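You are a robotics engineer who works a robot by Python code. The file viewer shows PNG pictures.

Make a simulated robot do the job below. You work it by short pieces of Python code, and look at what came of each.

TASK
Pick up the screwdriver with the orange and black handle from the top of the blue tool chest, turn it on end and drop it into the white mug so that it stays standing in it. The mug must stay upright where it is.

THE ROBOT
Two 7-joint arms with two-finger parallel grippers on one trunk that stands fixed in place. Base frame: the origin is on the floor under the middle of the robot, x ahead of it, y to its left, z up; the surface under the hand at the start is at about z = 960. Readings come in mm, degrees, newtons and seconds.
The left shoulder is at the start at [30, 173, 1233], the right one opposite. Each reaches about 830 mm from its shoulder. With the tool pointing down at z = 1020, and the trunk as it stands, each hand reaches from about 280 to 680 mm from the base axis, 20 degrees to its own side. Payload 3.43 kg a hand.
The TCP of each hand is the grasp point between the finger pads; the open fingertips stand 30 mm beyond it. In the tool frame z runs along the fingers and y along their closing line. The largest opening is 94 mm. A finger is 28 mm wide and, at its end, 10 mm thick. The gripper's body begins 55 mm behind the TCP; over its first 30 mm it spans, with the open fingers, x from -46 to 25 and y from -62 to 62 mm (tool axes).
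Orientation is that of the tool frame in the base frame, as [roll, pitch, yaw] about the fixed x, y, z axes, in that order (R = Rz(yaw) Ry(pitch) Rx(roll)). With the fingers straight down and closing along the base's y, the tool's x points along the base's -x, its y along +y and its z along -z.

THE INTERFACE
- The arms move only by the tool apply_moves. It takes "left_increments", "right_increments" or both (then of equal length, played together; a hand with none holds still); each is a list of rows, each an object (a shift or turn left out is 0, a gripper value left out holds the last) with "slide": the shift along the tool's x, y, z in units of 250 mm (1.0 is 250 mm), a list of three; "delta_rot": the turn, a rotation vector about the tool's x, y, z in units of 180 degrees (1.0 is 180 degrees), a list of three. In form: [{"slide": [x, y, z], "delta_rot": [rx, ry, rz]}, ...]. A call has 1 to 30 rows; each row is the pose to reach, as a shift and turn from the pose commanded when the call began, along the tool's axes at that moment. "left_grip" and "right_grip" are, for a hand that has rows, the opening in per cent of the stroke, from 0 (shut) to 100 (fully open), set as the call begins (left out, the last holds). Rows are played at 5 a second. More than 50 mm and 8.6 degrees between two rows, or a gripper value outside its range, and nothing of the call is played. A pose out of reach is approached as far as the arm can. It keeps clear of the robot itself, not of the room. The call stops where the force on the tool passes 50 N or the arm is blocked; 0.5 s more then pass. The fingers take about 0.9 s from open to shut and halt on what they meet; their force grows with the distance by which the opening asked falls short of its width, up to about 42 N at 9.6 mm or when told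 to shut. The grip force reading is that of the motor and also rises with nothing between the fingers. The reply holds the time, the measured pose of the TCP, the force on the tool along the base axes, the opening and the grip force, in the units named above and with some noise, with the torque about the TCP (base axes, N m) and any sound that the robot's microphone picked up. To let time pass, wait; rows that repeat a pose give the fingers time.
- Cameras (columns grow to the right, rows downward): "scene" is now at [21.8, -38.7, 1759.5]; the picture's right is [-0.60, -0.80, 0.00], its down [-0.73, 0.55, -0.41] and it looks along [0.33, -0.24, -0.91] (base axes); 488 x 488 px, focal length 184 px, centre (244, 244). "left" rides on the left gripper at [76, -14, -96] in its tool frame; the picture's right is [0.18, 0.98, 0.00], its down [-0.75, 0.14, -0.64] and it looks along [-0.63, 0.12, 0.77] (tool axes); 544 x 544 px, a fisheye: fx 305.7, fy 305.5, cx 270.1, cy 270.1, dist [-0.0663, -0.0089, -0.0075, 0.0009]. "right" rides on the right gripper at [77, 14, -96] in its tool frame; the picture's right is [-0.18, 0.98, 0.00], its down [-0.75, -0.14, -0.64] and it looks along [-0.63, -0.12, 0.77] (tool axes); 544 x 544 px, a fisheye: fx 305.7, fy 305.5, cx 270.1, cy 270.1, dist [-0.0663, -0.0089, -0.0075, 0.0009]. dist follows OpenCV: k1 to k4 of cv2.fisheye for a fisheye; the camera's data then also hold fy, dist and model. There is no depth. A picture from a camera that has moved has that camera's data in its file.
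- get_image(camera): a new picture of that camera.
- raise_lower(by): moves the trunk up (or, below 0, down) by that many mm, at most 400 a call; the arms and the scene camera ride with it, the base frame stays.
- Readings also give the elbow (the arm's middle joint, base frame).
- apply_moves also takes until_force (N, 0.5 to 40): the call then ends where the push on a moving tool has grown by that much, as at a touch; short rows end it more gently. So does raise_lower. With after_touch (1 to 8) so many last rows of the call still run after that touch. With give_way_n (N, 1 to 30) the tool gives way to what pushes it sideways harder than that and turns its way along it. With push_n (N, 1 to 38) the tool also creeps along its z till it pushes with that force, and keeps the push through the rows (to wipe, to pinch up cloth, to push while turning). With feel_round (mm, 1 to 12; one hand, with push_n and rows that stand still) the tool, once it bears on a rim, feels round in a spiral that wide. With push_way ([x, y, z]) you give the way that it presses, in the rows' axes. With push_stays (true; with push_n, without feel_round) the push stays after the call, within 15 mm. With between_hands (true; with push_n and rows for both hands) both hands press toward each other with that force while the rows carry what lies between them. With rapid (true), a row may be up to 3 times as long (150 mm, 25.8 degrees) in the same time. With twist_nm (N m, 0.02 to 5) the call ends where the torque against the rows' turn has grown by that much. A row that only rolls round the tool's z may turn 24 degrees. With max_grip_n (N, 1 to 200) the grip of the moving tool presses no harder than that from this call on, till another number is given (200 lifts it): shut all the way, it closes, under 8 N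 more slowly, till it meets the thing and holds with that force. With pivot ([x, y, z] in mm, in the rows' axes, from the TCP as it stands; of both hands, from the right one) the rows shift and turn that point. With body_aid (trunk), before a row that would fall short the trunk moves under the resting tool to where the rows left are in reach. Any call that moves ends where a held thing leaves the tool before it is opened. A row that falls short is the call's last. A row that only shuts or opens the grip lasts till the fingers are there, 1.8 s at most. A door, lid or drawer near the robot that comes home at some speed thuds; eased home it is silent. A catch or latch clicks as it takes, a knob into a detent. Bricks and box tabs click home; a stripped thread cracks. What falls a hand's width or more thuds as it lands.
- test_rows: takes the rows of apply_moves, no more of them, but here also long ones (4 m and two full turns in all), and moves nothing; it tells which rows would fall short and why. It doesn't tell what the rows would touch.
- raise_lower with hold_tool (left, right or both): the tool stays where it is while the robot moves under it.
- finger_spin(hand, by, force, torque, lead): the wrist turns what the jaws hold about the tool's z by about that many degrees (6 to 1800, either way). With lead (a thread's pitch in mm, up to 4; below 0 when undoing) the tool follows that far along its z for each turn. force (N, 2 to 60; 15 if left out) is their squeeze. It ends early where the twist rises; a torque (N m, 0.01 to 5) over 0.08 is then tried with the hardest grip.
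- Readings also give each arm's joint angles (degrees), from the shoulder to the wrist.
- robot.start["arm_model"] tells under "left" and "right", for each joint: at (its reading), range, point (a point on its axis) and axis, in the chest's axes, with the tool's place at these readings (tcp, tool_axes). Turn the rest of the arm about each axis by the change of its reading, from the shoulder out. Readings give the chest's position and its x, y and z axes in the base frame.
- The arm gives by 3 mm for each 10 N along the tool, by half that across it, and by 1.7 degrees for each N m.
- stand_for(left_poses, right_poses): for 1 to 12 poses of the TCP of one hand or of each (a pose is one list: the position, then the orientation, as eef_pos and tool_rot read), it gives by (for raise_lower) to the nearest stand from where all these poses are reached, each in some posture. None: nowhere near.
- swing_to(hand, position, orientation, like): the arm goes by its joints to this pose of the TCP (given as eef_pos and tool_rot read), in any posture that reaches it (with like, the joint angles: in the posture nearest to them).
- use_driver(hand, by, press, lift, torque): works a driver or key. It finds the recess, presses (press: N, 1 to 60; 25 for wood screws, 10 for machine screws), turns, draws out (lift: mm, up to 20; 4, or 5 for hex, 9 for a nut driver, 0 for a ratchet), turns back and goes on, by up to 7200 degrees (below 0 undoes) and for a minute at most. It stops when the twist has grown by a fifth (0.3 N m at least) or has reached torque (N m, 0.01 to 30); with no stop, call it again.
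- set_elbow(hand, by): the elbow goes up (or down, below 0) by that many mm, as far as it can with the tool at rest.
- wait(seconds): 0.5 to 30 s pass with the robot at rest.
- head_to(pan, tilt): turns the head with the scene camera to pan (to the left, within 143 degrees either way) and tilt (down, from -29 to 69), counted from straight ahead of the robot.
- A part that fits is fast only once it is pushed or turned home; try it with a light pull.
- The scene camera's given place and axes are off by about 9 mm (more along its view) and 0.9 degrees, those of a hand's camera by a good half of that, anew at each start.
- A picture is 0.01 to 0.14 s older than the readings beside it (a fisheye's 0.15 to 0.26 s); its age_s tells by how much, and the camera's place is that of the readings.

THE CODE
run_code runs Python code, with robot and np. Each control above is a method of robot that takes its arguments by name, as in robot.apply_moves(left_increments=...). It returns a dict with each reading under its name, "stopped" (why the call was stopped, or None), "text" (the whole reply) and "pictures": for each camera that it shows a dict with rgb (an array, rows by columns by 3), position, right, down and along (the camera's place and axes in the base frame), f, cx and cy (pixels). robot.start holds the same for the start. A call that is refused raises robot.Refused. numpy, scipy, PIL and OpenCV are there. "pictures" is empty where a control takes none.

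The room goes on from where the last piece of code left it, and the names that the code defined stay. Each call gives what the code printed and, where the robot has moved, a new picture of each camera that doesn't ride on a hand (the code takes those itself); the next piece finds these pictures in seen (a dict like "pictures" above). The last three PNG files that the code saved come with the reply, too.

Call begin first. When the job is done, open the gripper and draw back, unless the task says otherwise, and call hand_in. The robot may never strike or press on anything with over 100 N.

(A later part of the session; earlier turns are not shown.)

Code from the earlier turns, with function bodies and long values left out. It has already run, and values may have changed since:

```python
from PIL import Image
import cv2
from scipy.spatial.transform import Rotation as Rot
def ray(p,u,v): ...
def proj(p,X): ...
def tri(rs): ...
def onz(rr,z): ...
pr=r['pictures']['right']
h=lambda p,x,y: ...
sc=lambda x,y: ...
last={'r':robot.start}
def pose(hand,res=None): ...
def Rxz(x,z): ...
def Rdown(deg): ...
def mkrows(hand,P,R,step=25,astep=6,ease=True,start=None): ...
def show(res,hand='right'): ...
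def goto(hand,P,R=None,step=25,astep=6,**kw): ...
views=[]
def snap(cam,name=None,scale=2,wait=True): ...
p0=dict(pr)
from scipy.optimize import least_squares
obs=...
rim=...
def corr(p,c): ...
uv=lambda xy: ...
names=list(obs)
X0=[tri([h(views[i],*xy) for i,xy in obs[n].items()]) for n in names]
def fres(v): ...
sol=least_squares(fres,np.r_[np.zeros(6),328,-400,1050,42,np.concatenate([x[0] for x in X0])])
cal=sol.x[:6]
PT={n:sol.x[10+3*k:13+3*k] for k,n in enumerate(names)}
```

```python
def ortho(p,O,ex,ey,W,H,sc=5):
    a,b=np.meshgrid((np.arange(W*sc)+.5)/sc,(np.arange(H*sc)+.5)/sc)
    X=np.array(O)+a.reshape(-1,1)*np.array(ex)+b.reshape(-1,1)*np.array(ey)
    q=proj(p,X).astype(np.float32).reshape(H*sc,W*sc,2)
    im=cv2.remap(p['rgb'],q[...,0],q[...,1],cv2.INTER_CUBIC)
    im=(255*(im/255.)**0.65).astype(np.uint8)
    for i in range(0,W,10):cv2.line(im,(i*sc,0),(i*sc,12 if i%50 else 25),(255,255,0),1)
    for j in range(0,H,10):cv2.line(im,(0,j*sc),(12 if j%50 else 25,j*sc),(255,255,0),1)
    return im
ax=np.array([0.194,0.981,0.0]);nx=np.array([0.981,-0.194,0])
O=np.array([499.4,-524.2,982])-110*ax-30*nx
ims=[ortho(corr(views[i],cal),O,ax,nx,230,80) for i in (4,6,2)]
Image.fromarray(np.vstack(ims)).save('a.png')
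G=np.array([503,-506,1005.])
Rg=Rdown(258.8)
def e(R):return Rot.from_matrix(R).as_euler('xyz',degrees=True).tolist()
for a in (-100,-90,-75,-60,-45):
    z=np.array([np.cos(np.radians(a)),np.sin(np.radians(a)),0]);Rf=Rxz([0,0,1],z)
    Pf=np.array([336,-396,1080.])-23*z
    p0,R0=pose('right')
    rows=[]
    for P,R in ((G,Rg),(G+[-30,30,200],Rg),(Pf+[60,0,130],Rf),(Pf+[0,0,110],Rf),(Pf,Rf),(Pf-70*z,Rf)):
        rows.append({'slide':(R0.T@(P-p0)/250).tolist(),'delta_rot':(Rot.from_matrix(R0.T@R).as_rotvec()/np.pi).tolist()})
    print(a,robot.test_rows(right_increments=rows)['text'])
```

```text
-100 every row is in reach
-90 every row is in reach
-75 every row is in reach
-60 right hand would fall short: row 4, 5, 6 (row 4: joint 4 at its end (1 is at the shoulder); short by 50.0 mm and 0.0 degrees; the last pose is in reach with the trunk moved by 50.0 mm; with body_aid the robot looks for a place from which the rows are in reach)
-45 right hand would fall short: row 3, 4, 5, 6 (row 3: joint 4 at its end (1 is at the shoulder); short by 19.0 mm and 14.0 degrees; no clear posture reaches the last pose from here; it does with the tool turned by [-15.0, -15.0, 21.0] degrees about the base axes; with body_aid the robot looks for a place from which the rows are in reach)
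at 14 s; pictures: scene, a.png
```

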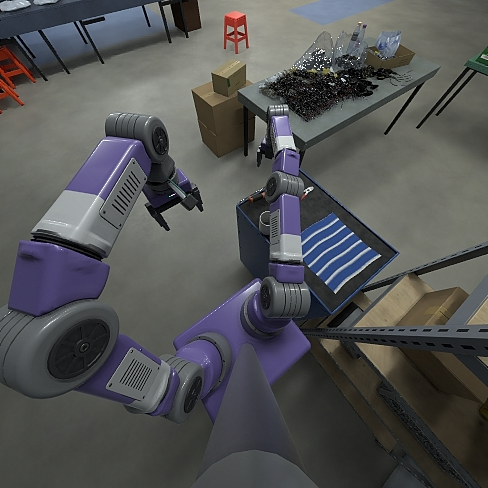

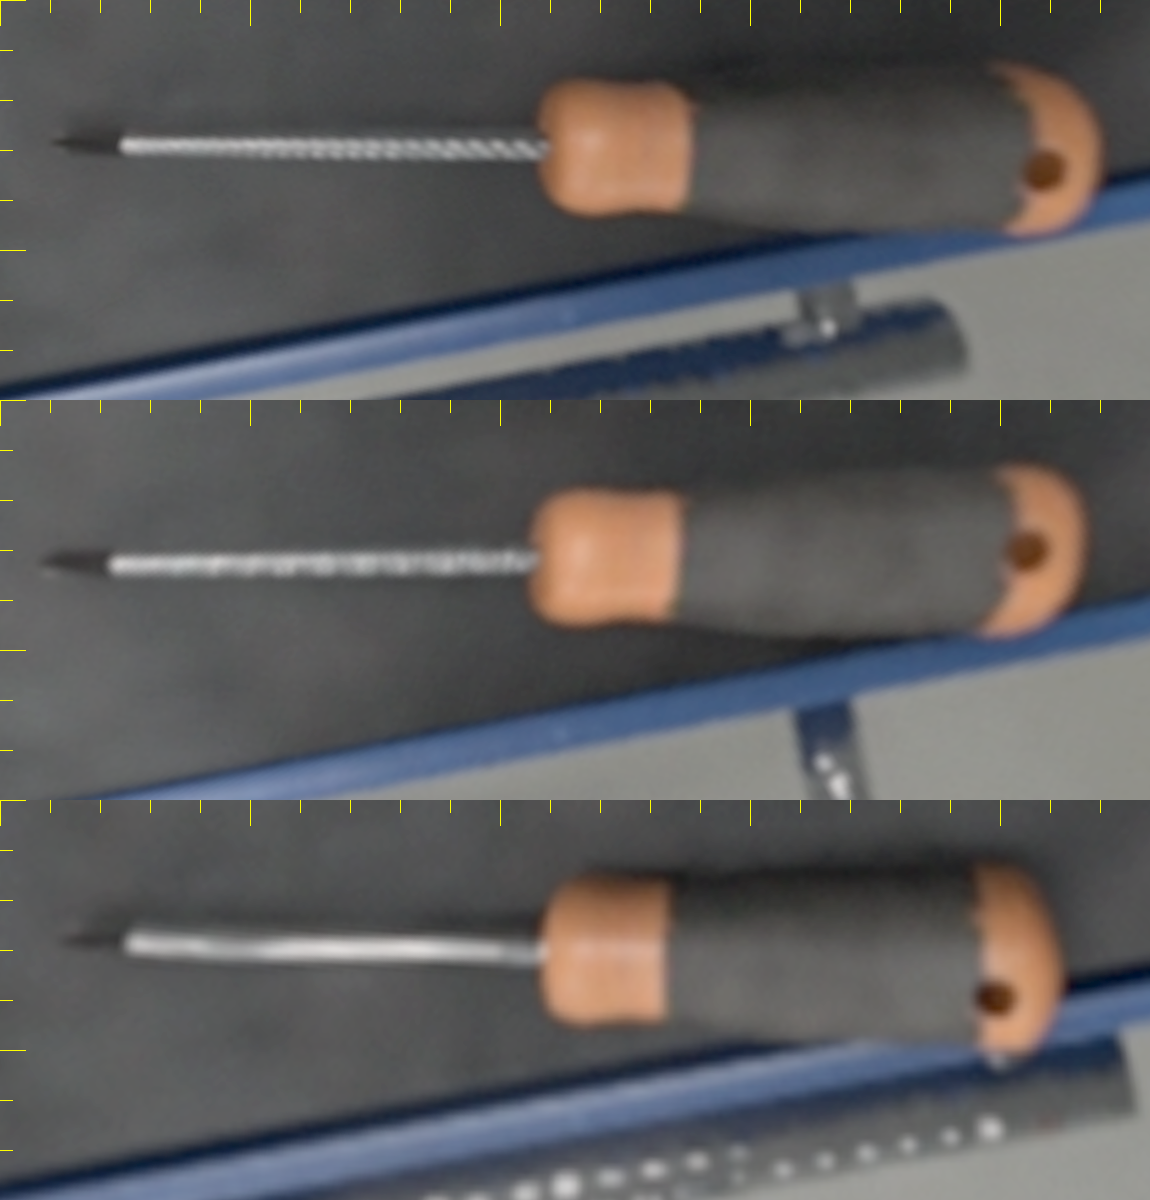

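```python
goto('right',[452,-510,1100],Rg,right_grip=0)
goto('right',[452,-510,1025],Rg,step=15); snap('right','a.png')
res=goto('right',[452,-510,982],Rg,step=2,until_force=3)
print(res['text'])
last['r']=robot.wait(seconds=0.5);show(last['r'])
snap('right','b.png',wait=False)
goto('right',[452,-510,1060],Rg,step=15)
```

```text
t 15.7 stopped None | pos [455.8, -508.4, 1100.9] rot [179.9, 0.0, -101.5] F [0.6, 0.1, -0.2] T [-0.01, -0.03, -0.02] open 0.2 gf 32.6 q [35.2, 36.5, 1.5, 70.9, -19.7, 62.7, -104.9] elb [208.1, -373.5, 1414.9] chest [0.0, 0.4, 1232.7]
t 17.2 stopped None | pos [451.6, -510.0, 1022.7] rot [179.6, 0.1, -100.9] F [1.0, 0.2, 0.0] T [0.01, -0.02, -0.04] open 0.2 gf 32.5 q [37.5, 43.0, 0.8, 73.4, -20.7, 53.4, -105.0] elb [226.4, -388.4, 1380.1] chest [0.1, 0.4, 1232.7]
view 7 right [ 422.3 -582.1 1120.6]
t 22.4 stopped stopped in row 21 (right hand): the force on the tool changed by as much as was asked; the commanded pose now lies on the row's line, as far along as the tool got | pos [451.9, -510.1, 989.3] rot [-179.8, 0.0, -101.4] F [0.7, -0.8, 0.0] T [-0.03, -0.02, -0.01] open 0.2 gf 32.1 q [38.2, 46.6, 0.3, 73.0, -21.2, 49.5, -104.2] elb [233.1, -391.8, 1361.4] chest [-0.3, 0.6, 1232.7]
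t: 22.4
left_eef_pos: [356.7, -66.3, 1367.1]
left_tool_rot: [180.0, 0.0, -180.0]
left_wrist_force: [-0.3, 0.5, -0.3]
left_wrist_torque: [-0.04, -0.02, -0.03]
left_opening: 93.9
left_grasp_force: 0.0
left_joint angles: [-47.3, 26.5, -1.6, 77.2, -13.1, 90.9, 47.2]
left_elbow: [149.6, 144.4, 1531.3]
right_eef_pos: [451.9, -510.1, 989.3]
right_tool_rot: [-179.8, 0.0, -101.4]
right_wrist_force: [0.7, -0.8, 0.0]
right_wrist_torque: [-0.03, -0.02, -0.01]
right_opening: 0.2
right_grasp_force: 32.1
right_joint angles: [38.2, 46.6, 0.3, 73.0, -21.2, 49.5, -104.2]
right_elbow: [233.1, -391.8, 1361.4]
right joints allow a turn about the tool's z of: [320.0, -80.0]
trunk travel left (down, up): [-350.0, 60.0]
chest position: [-0.3, 0.6, 1232.7]
chest axes: [[1.0, 0.0, 0.0002], [0.0, 1.0, -0.0001], [-0.0002, 0.0001, 1.0]]
head pan, tilt: [-36.7, 65.9]
stopped in row 21 (right hand): the force on the tool changed by as much as was asked; the commanded pose now lies on the row's line, as far along as the tool got
t 22.9 stopped None | pos [451.7, -509.0, 990.0] rot [-179.8, 0.0, -101.4] F [0.4, -0.9, -1.0] T [0.0, 0.05, 0.0] open 0.2 gf 32.8 q [38.0, 46.6, 0.3, 73.1, -21.2, 49.4, -104.1] elb [232.4, -388.7, 1363.0] chest [-0.1, 0.5, 1232.7]
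view 8 right [ 422.6 -580.4 1086. ]
t 24.2 stopped None | pos [453.0, -511.2, 1061.7] rot [-179.7, 0.0, -101.4] F [0.0, 0.1, 0.4] T [0.02, 0.03, 0.03] open 0.2 gf 33.0 q [36.7, 39.5, 1.3, 72.7, -20.3, 57.1, -105.0] elb [215.4, -382.4, 1398.3] chest [-0.2, 0.6, 1232.7]
at 24 s; pictures: scene, a.png, b.png
```

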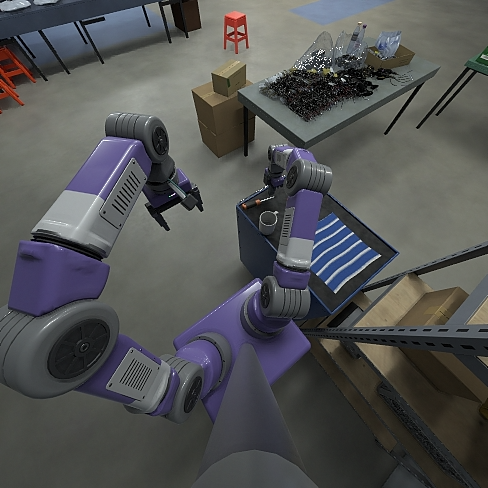

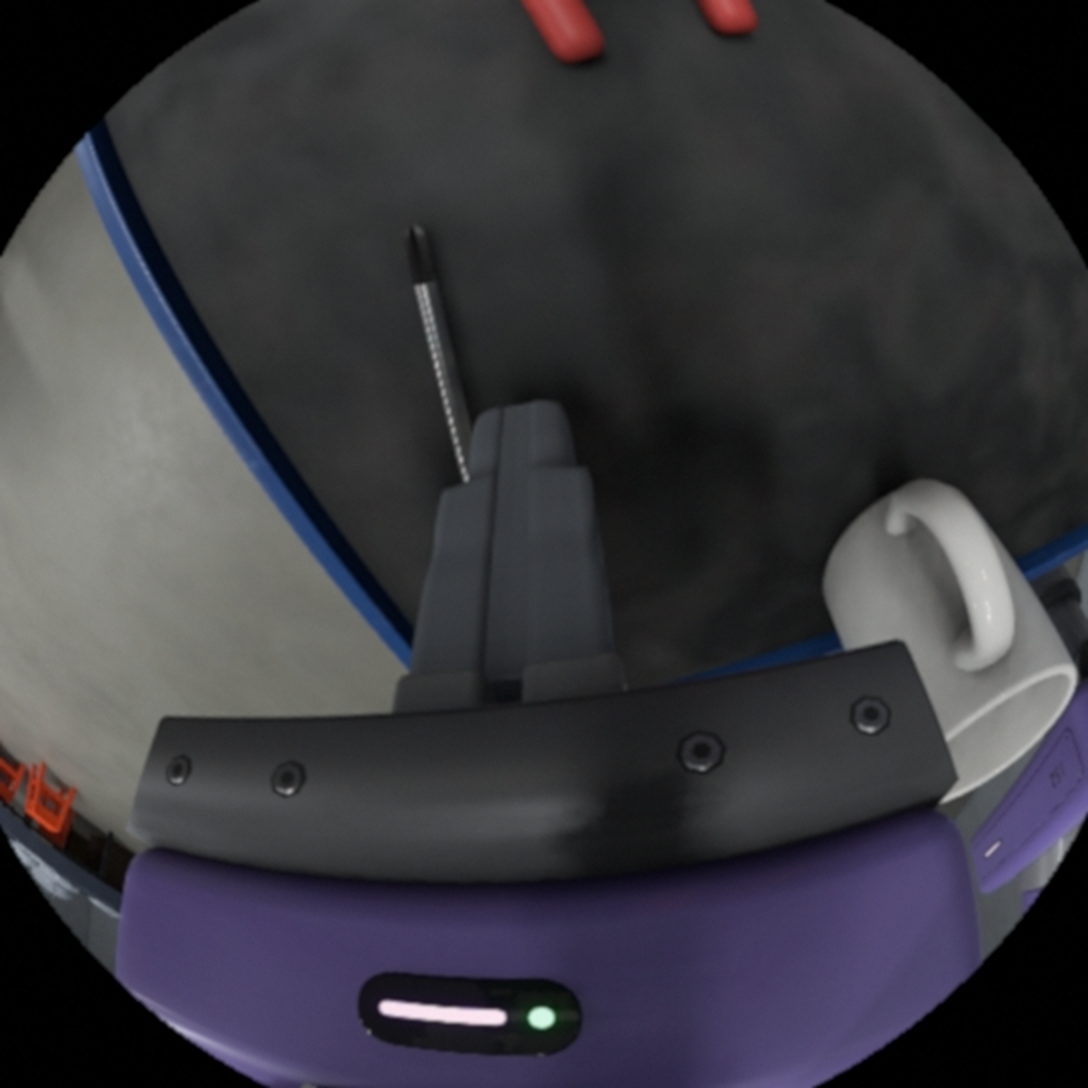

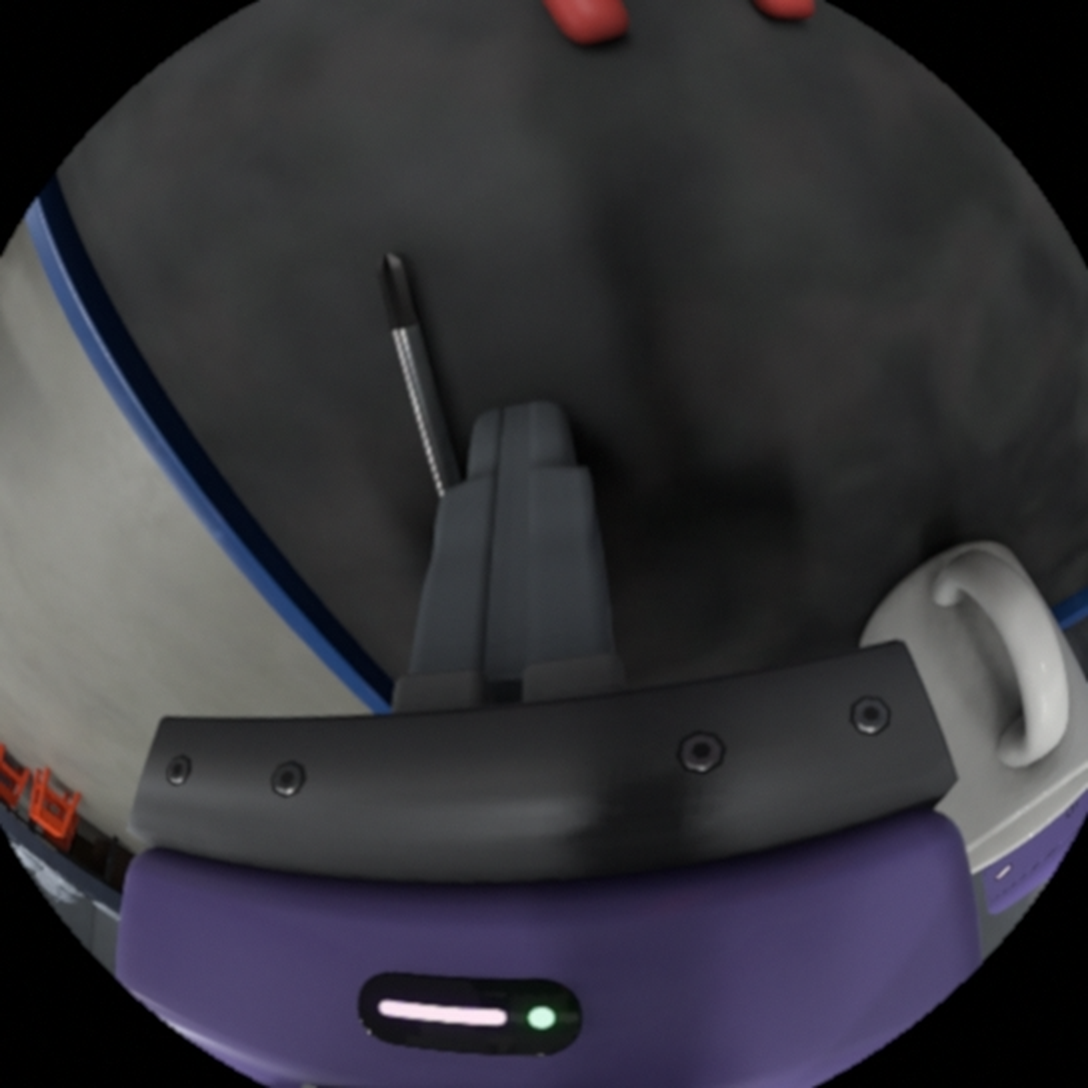

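```python
obs['shaftend'].update({7:(426,285),8:(404,329)}); obs['tip'].update({7:(417,226),8:(392,254)})
def corr(p,c):
    q=dict(p); Rc=np.stack([p['right'],p['down'],p['along']],1)
    R2=Rc@Rot.from_rotvec(np.radians(c[3:6])).as_matrix()
    q['position']=p['position']+Rc@c[:3]; q['right'],q['down'],q['along']=R2.T
    if len(c)>6: q['f']=p['f']*(1+c[6]/100);q['fy']=p['fy']*(1+c[6]/100)
    return q
def fit(useF):
    vs=sorted({i for n in obs for i in obs[n]}|set(rim)); NP=len(names)
    def fres(v):
        c=v[:7]; out=list(c[:3]/3.0)+list(c[3:6]/0.4)+[c[6]/(1 if useF else .001)]
        e_=v[11+3*NP:].reshape(-1,6); out+=list((e_/[.5,.5,.5,.1,.1,.1]).ravel())
        V={i:corr(corr(views[i],c),e_[k]) for k,i in enumerate(vs)}
        for k,n in enumerate(names):
            X=v[11+3*k:14+3*k]
            for i,xy in obs[n].items():
                out+=list((proj(V[i],X)[0]-uv(xy))/(2 if n in('neck','pl1','pl2') else .8))
            if n.startswith('cloth'): out.append((X[2]-961.5)/1)
        m=v[7:11]
        for i,L in rim.items():
            for xy in L:
                o,d=h(V[i],*xy); t=(m[2]-o[2])/d[2]; P=o+d*t
                out.append((np.hypot(*(P[:2]-m[:2]))-m[3])*305/t)
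        return np.array(out)
    sol=least_squares(fres,np.r_[np.zeros(7),336,-396,1055,40,np.concatenate([PT[n] for n in names]),np.zeros(6*len(vs))],loss='soft_l1')
    print('cal',sol.x[:7].round(2),'cost',sol.cost,'mug',sol.x[7:11].round(1))
    P={n:sol.x[11+3*k:14+3*k] for k,n in enumerate(names)}
    print({n:P[n].round(1).tolist() for n in names})
    return sol.x[:7],sol.x[7:11],P
rim[5]=[(671,512),(740,579)]
fit(False); cal,mug,PT=fit(True)
goto('right',[503,-506,1060],Rg,right_grip=52)
goto('right',[503,-506,1035],Rg,step=8); snap('right','a.png')
```

```text
cal [ 0.7  -7.51  5.54 -1.26  0.42  0.61  0.  ] cost 394.20535659046334 mug [ 336.5 -395.8 1053.1   39.5]
{'shaftend': [481.8, -606.5, 972.8], 'tip': [478.0, -617.7, 973.5], 'hole': [518.4, -439.6, 991.4], 'corner': [537.2, -352.4, 969.9], 'corner2': [536.7, -804.3, 969.6], 'pl1': [363.4, -596.1, 967.3], 'pl2': [403.5, -596.6, 968.0], 'cloth': [215.5, -431.7, 961.8], 'cloth2': [208.3, -727.6, 961.6], 'neck': [498.9, -523.6, 975.4]}
cal [-0.64 -9.43 -0.25 -0.87  0.58  0.79  3.54] cost 384.0462555499963 mug [ 337.3 -396.1 1048.9   39.1]
{'shaftend': [481.9, -605.7, 966.9], 'tip': [478.2, -617.8, 966.2], 'hole': [518.3, -440.0, 986.3], 'corner': [536.6, -353.9, 965.3], 'corner2': [538.5, -798.6, 960.6], 'pl1': [364.5, -594.6, 963.6], 'pl2': [404.0, -595.6, 963.6], 'cloth': [222.6, -432.1, 961.3], 'cloth2': [219.7, -716.1, 962.0], 'neck': [499.0, -523.5, 969.7]}
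t 25.4 stopped None | pos [503.5, -504.2, 1057.7] rot [179.7, 0.1, -100.9] F [-0.5, 0.3, 0.1] T [0.02, 0.01, -0.01] open 48.6 gf 0.1 q [33.3, 48.9, 1.8, 56.4, -20.2, 65.5, -104.2] elb [254.9, -372.0, 1357.1] chest [-0.3, 0.5, 1232.7]
t 26.3 stopped None | pos [501.5, -509.1, 1034.0] rot [-180.0, -0.1, -100.9] F [0.1, -0.4, -0.4] T [0.02, 0.01, 0.03] open 48.6 gf 0.0 q [34.3, 50.8, 1.7, 56.9, -20.4, 62.3, -104.4] elb [255.6, -378.0, 1346.1] chest [-0.1, 0.4, 1232.7]
view 9 right [ 473.8 -580.6 1130.6]
at 27 s; pictures: scene, a.png
```

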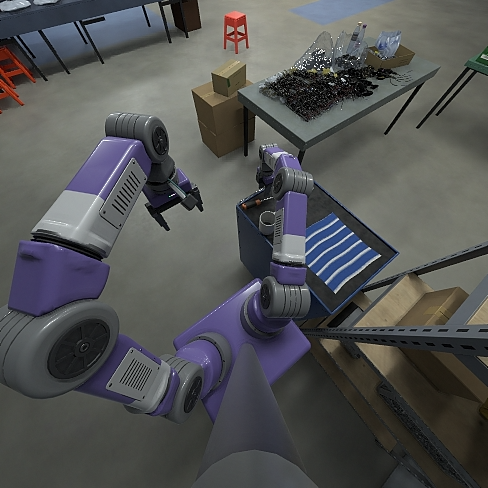

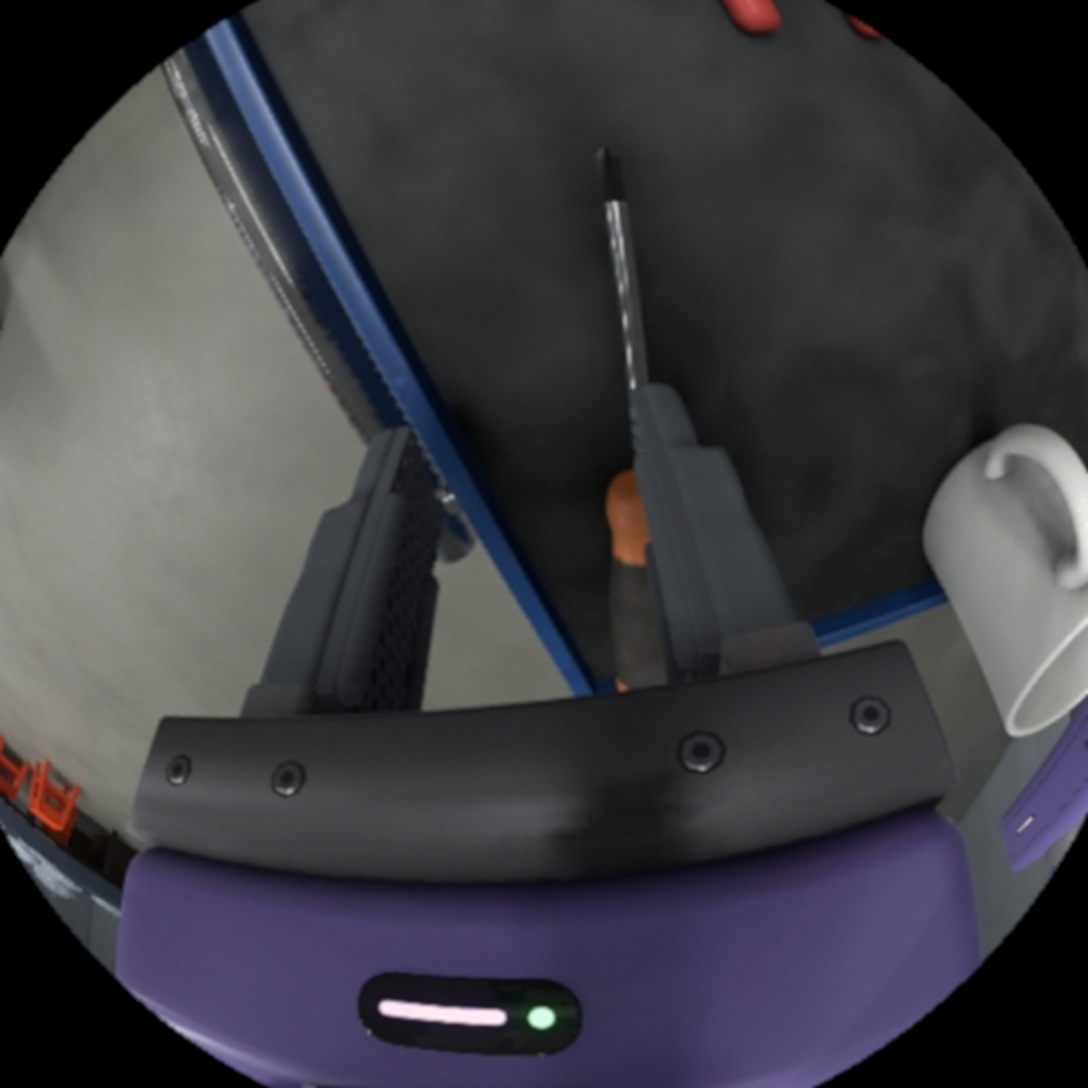

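```python
c0=np.array([2.16,0.7,0.75,-0.51,0.19,0.48])
obs9={'shaftend':(616,202),'tip':(604,147)}
for n in('shaftend','tip'):
    for i,xy in list(obs[n].items())+[(9,obs9[n])]:
        print(n,i,onz(h(views[i],*xy),967),onz(h(corr(views[i],c0),*xy),970))
goto('right',[488.7,-519.9,1111.2],Rdown(260),step=12); snap('right','a.png')
last['r']=robot.wait(seconds=3); snap('right','b.png')
```

```text
shaftend 0 [ 480.4 -618.3  967. ] [ 484.5 -613.6  970. ]
shaftend 2 [ 482. -618.  967.] [ 485. -613.  970.]
shaftend 3 [ 487.  -616.7  967. ] [ 483.  -610.4  970. ]
shaftend 4 [ 485.9 -613.3  967. ] [ 482.7 -608.7  970. ]
shaftend 5 [ 488.5 -614.4  967. ] [ 483.9 -609.4  970. ]
shaftend 6 [ 486.9 -612.9  967. ] [ 482.1 -610.7  970. ]
shaftend 7 [ 464.8 -553.5  967. ] [ 461.8 -550.8  970. ]
shaftend 8 [ 465.2 -552.5  967. ] [ 462.2 -550.3  970. ]
shaftend 9 [ 463.4 -554.5  967. ] [ 461.4 -551.4  970. ]
tip 2 [ 478.7 -630.5  967. ] [ 481.7 -625.3  970. ]
tip 4 [ 482.7 -627.9  967. ] [ 479.5 -623.   970. ]
tip 5 [ 484.7 -628.9  967. ] [ 480.  -623.6  970. ]
tip 6 [ 484.5 -627.6  967. ] [ 479.6 -625.4  970. ]
tip 7 [ 459.9 -569.6  967. ] [ 456.9 -566.6  970. ]
tip 8 [ 459.9 -568.7  967. ] [ 456.9 -566.1  970. ]
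tip 9 [ 460.7 -570.8  967. ] [ 458.7 -567.4  970. ]
t 28.7 stopped None | pos [489.6, -517.6, 1110.7] rot [179.8, 0.0, -100.5] F [0.3, -1.1, 0.4] T [-0.01, 0.01, -0.02] open 48.6 gf 0.1 q [34.0, 43.3, 2.4, 56.4, -19.7, 70.6, -106.9] elb [237.7, -376.0, 1384.4] chest [0.0, 0.4, 1232.7]
view 10 right [ 459.9 -590.1 1207.1]
view 11 right [ 459.9 -590.  1207.1]
at 33 s; pictures: scene, a.png, b.png
```

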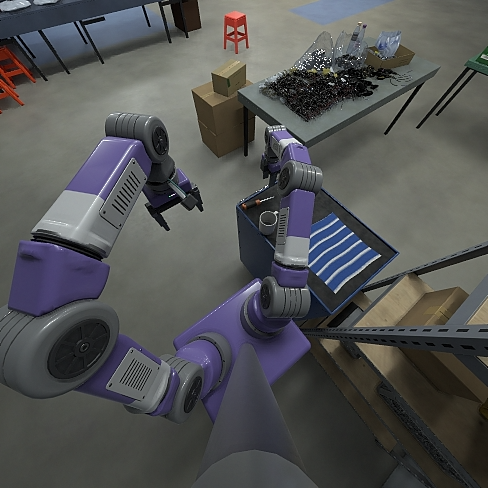

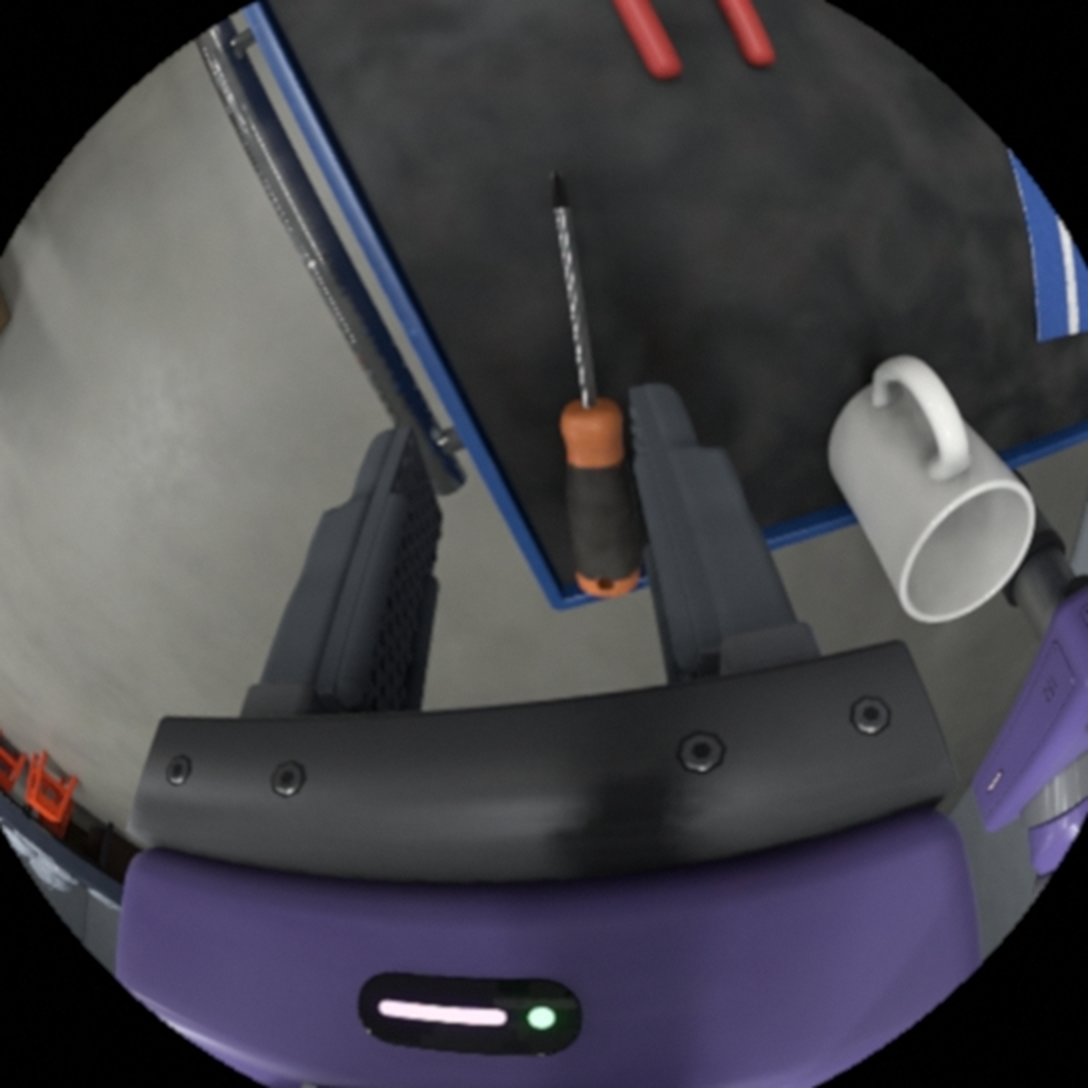

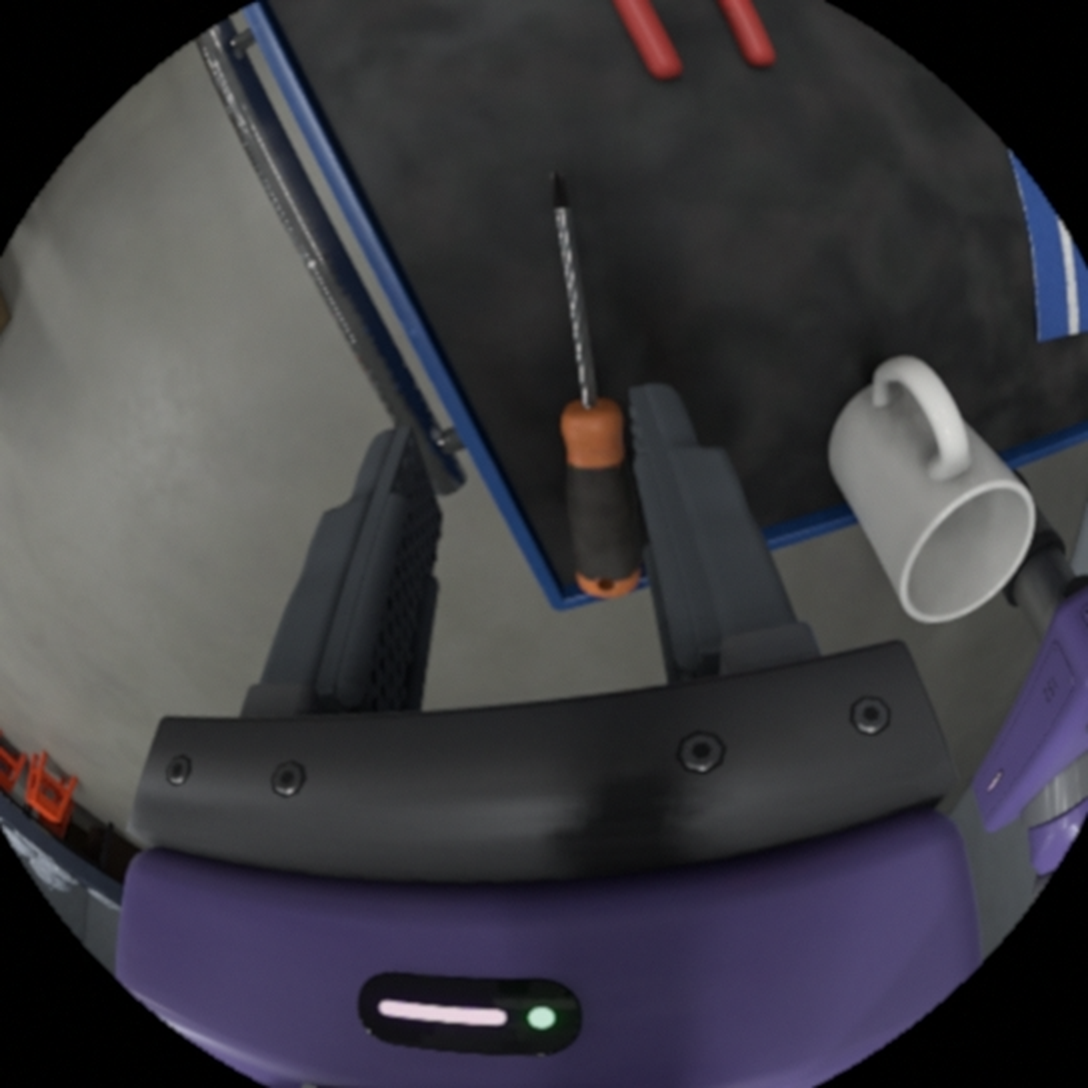

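```python
goto('right',[450,-450,1120],Rdown(220),step=15,right_grip=100); snap('right','a.png')
goto('right',[479,-448,1070],Rdown(259),step=15); snap('right','b.png')
```

```text
t 34.5 stopped None | pos [449.4, -450.5, 1121.3] rot [-179.6, 0.0, -139.7] F [0.1, 0.4, -0.1] T [-0.01, 0.02, 0.01] open 93.9 gf 0.1 q [24.2, 29.2, -6.2, 83.6, -17.1, 58.0, -61.7] elb [199.3, -342.5, 1452.8] chest [-0.1, 0.5, 1232.7]
view 12 right [ 381.  -487.5 1217.2]
t 36.8 stopped None | pos [477.8, -447.9, 1069.4] rot [179.5, 0.0, -101.3] F [-0.2, -0.7, 0.0] T [-0.02, 0.0, 0.0] open 93.9 gf 0.0 q [29.6, 38.5, 1.7, 77.2, -22.6, 57.0, -95.9] elb [227.5, -355.4, 1408.6] chest [0.0, 0.6, 1232.7]
view 13 right [ 449.9 -520.4 1165.2]
at 37 s; pictures: scene, a.png, b.png
```

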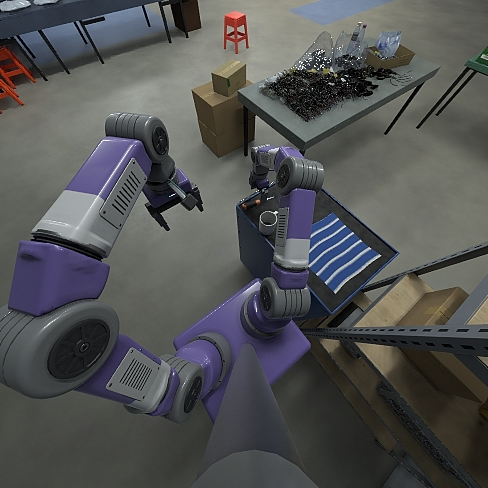

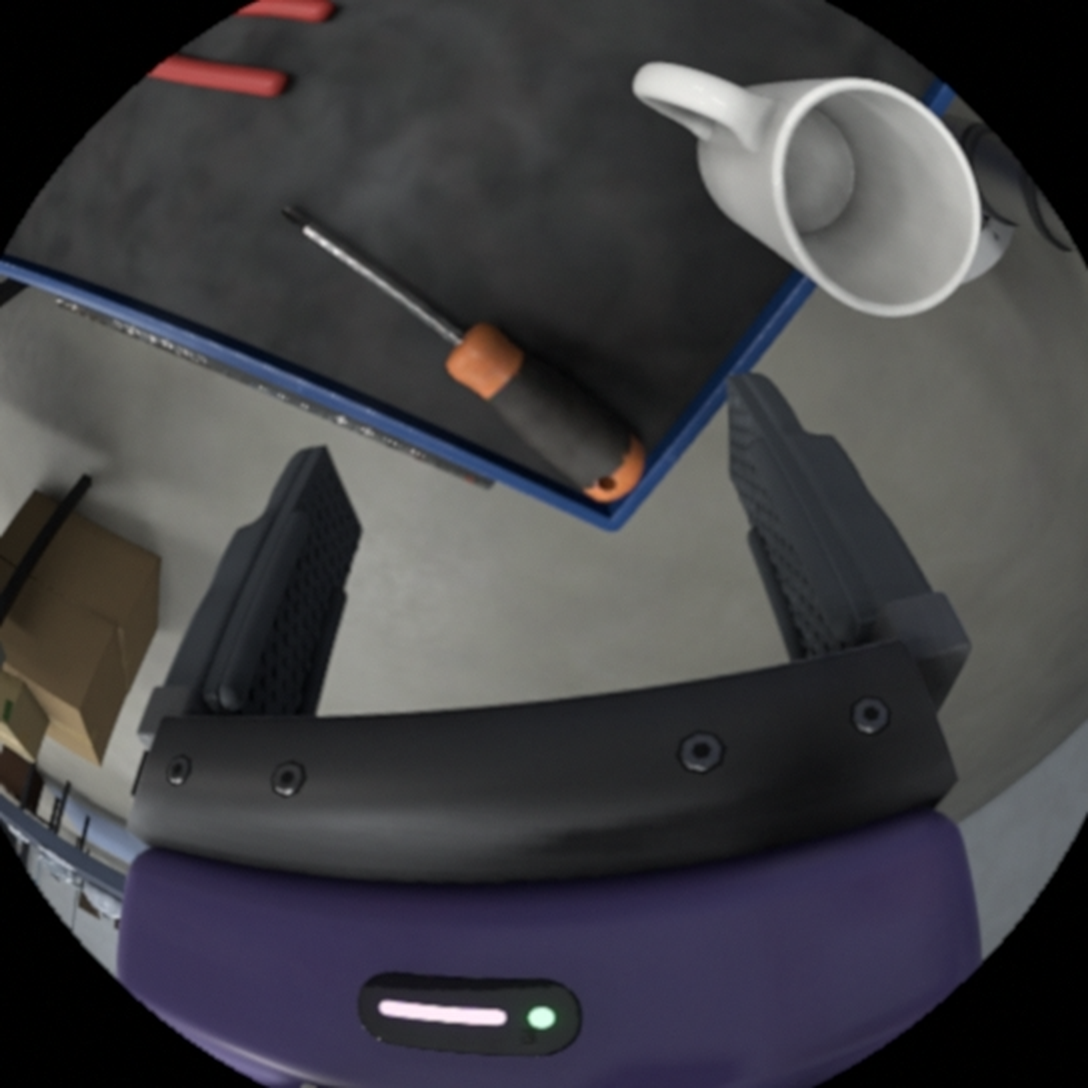

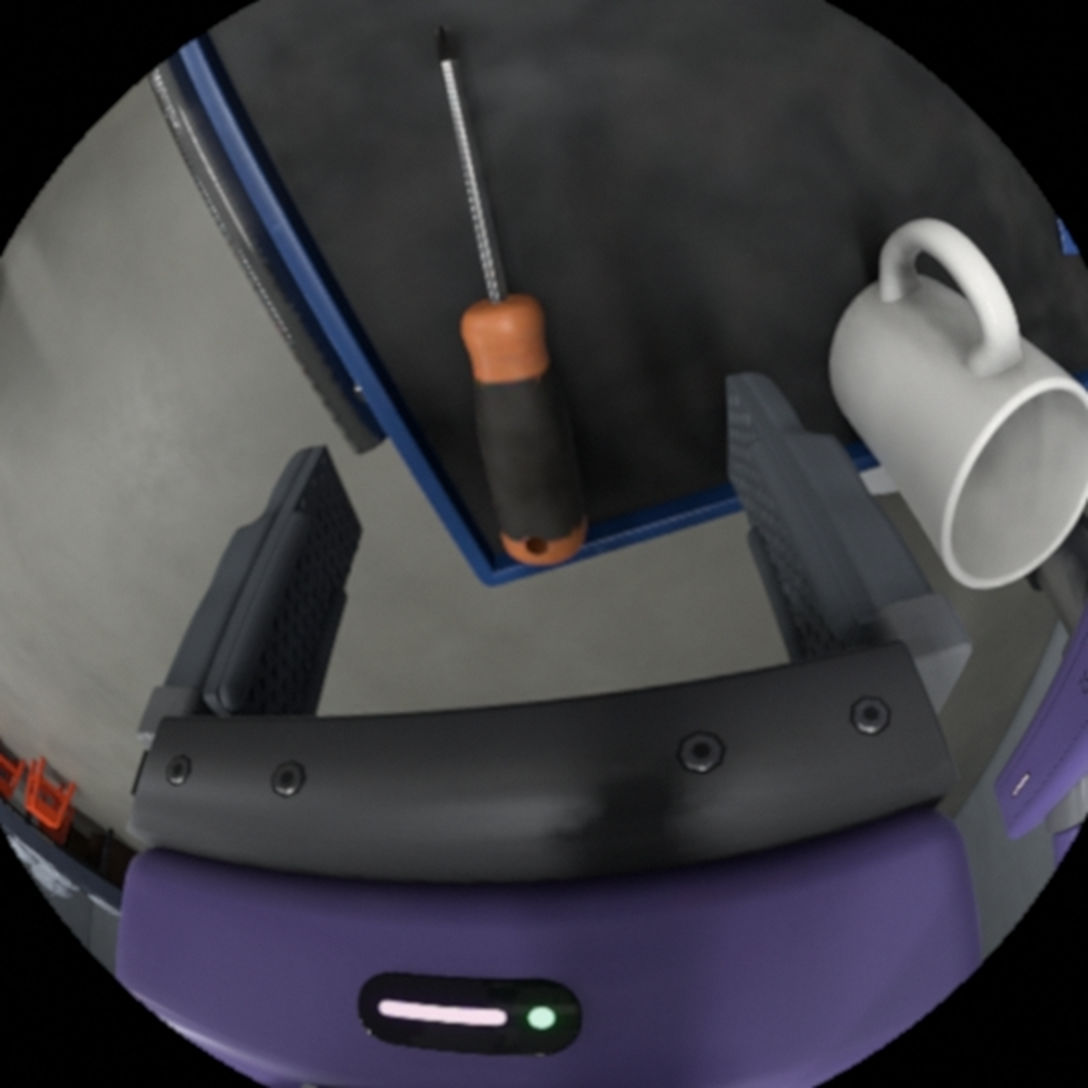

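```python
for n in('shaftend','tip'):
    for i in(7,8): obs[n].pop(i)
obs['se2']={7:(426,285),8:(404,329),9:(616,202),11:(561,208),12:(304,229),13:(448,61)}
obs['tip2']={7:(417,226),8:(392,254),9:(604,147),11:(555,172),12:(282,209),13:(442,27)}
obs['hole2']={11:(605,584),12:(607,484),13:(536,546)}
obs['neck2']={11:(590,406),12:(462,341),13:(498,302)}
obs['corner'].update({11:(557,610),12:(613,531),13:(490,586)})
obs['pl2'].update({11:(666,66),12:(278,82)});obs['pl1'].update({11:(761,56),12:(324,10)})
obs['cloth'].update({11:(1039,342)})
rim[12]=[(850,79),(981,215),(893,316),(773,180)]
rim[13]=[(1055,377),(943,535),(983,588)]
rim[11]=[(1000,483),(1034,520),(940,620),(900,587)]
names=list(obs)
for n in names:
    PT[n]=tri([h(views[i],*xy) for i,xy in obs[n].items()])[0]
fit(True); cal,mug,PT=fit(False)
```

```text
cal [ 2.07 -2.61  2.87 -0.34  0.2   0.49  0.5 ] cost 26.618870749180594 mug [ 335.4 -394.9 1053.9   39.6]
{'shaftend': [482.5, -610.3, 967.0], 'tip': [479.6, -624.8, 963.8], 'hole': [519.0, -439.0, 989.0], 'corner': [538.0, -351.1, 966.4], 'corner2': [536.2, -806.2, 967.9], 'pl1': [360.9, -598.0, 965.8], 'pl2': [401.7, -598.8, 965.2], 'cloth': [212.8, -431.5, 961.8], 'cloth2': [206.1, -730.8, 961.5], 'neck': [499.5, -524.4, 972.4], 'se2': [461.2, -552.5, 968.0], 'tip2': [457.9, -567.4, 962.2], 'hole2': [502.8, -381.5, 988.3], 'neck2': [480.5, -467.0, 969.0]}
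cal [ 2.19 -2.6   3.69 -0.43  0.18  0.48  0.  ] cost 27.286257816737887 mug [ 335.3 -394.9 1054.4   39.7]
{'shaftend': [482.4, -610.5, 967.8], 'tip': [479.6, -625.0, 964.5], 'hole': [519.1, -439.0, 989.6], 'corner': [538.2, -350.8, 967.0], 'corner2': [535.8, -807.0, 969.3], 'pl1': [360.7, -598.3, 966.2], 'pl2': [401.5, -599.0, 965.6], 'cloth': [211.7, -431.5, 961.9], 'cloth2': [204.2, -732.5, 961.4], 'neck': [499.5, -524.4, 973.1], 'se2': [461.1, -552.4, 968.5], 'tip2': [457.8, -567.3, 962.8], 'hole2': [502.8, -381.3, 988.8], 'neck2': [480.5, -466.8, 969.4]}
at 37 s; pictures: none, as the robot has not moved
```

```python
def settle(hand='right'):
    last['r']=robot.wait(seconds=0.5); show(last['r'],hand)
Rg=Rdown(257.2); G=np.array([484.9,-447.3,993.])
settle()
goto('right',G+[0,0,40],Rg,step=10,right_grip=56); settle()
goto('right',G+[0,0,34],Rg,step=10)
p=snap('right','a.png'); show(last['r'])
q=corr(p,cal)
print('expected',{n:(proj(q,PT[n])[0]*2+.5).round() for n in('se2','tip2','neck2')})
```

```text
t 37.8 stopped None | pos [477.6, -448.0, 1069.6] rot [179.7, -0.1, -101.3] F [0.8, -0.3, 0.7] T [-0.03, 0.02, 0.02] open 93.9 gf 0.0 q [29.6, 38.5, 1.7, 77.3, -22.6, 56.9, -95.7] elb [227.5, -355.4, 1408.6] chest [-0.1, 0.5, 1232.7]
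t 39.1 stopped None | pos [486.4, -448.6, 1032.6] rot [-179.9, 0.0, -102.4] F [-0.5, 0.3, 0.5] T [-0.01, 0.03, 0.01] open 52.4 gf 0.0 q [30.0, 43.1, 1.2, 75.9, -22.8, 53.2, -94.3] elb [243.0, -360.7, 1392.0] chest [-0.3, 0.5, 1232.7]
t 39.6 stopped None | pos [486.5, -448.5, 1032.7] rot [-179.9, 0.0, -102.4] F [-1.0, -0.3, 0.5] T [0.0, 0.01, 0.01] open 52.4 gf 0.0 q [30.0, 43.0, 1.2, 75.9, -22.8, 53.2, -94.3] elb [243.0, -360.7, 1392.0] chest [-0.1, 0.5, 1232.7]
t 40.2 stopped None | pos [486.3, -446.4, 1027.0] rot [-179.8, 0.1, -102.9] F [0.2, 0.0, 0.0] T [-0.01, 0.0, -0.01] open 52.4 gf 0.1 q [30.0, 43.4, 0.9, 76.4, -22.9, 52.3, -93.7] elb [243.0, -360.8, 1389.5] chest [0.0, 0.4, 1232.7]
view 14 right [ 454.8 -517.  1123.4]
t 40.7 stopped None | pos [486.3, -446.4, 1027.3] rot [-179.8, 0.1, -102.9] F [0.3, 0.2, -0.2] T [-0.03, 0.0, 0.0] open 52.4 gf 0.0 q [30.0, 43.3, 0.9, 76.4, -22.9, 52.3, -93.7] elb [243.0, -360.8, 1389.5] chest [-0.1, 0.5, 1232.7]
expected {'se2': array([441.,  28.]), 'tip2': array([433.,  -9.]), 'neck2': array([515., 329.])}
at 41 s; pictures: scene, a.png
```

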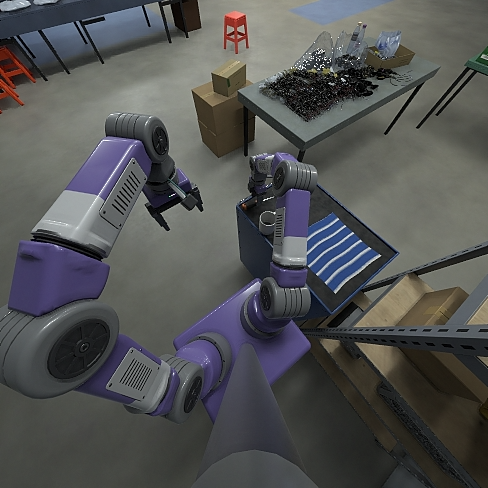

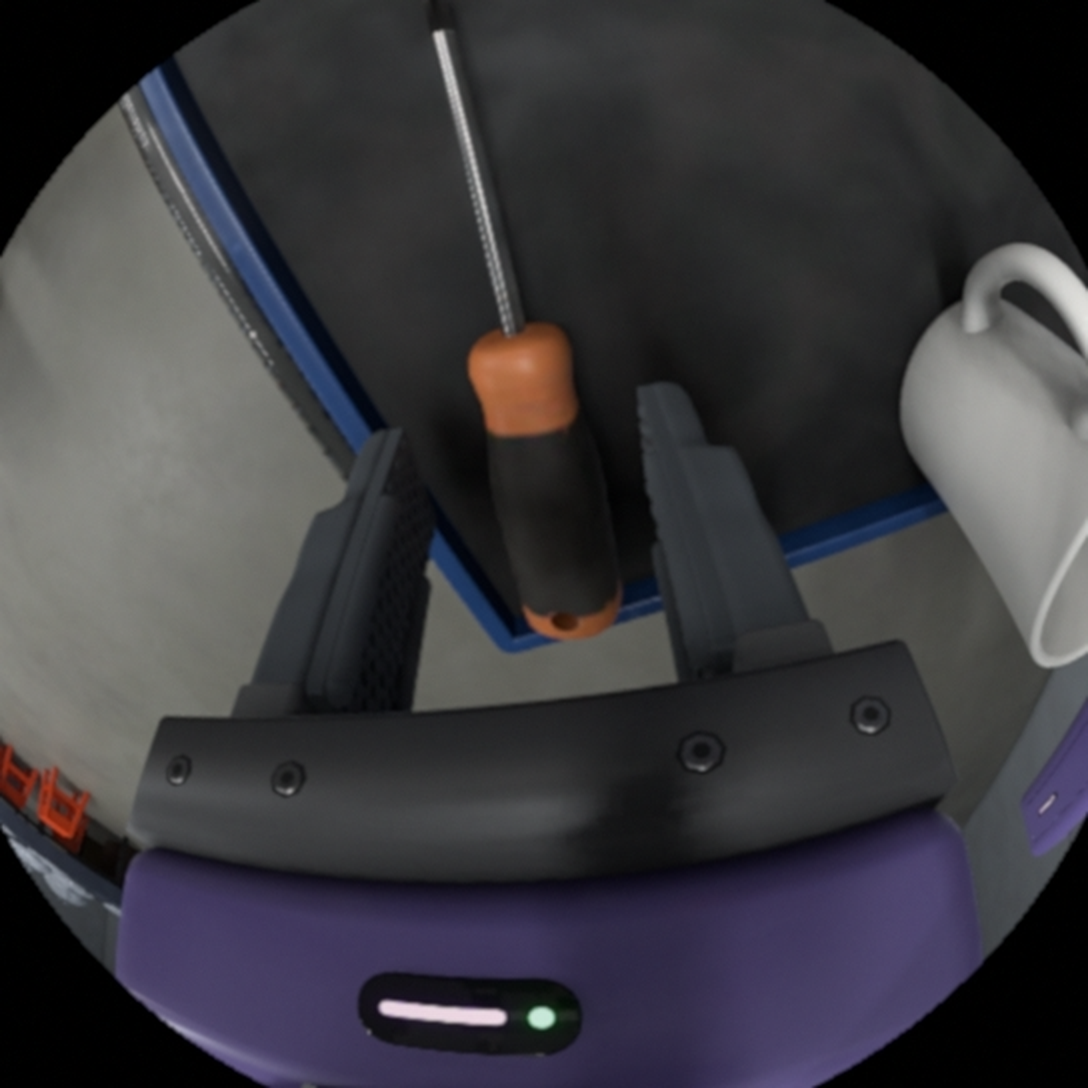

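```python
goto('right',[484.7,-448.3,993.],Rg,step=4,until_force=4)
p=snap('right','a.png'); show(last['r'])
```

```text
t 42.9 stopped None | pos [482.3, -448.5, 991.3] rot [-179.8, 0.1, -102.9] F [-0.8, 0.4, -0.5] T [0.03, -0.01, 0.01] open 52.4 gf 0.0 q [31.0, 47.0, 0.4, 76.5, -23.5, 48.4, -93.4] elb [251.0, -365.9, 1369.4] chest [-0.1, 0.5, 1232.7]
view 15 right [ 453.1 -518.1 1088.2]
t 43.4 stopped None | pos [482.1, -448.4, 991.5] rot [-179.8, 0.1, -102.9] F [-0.4, 0.3, 0.8] T [-0.02, 0.0, 0.05] open 52.4 gf 0.0 q [31.0, 46.9, 0.4, 76.5, -23.5, 48.4, -93.4] elb [251.0, -365.9, 1369.4] chest [-0.1, 0.5, 1232.7]
at 43 s; pictures: scene, a.png
```

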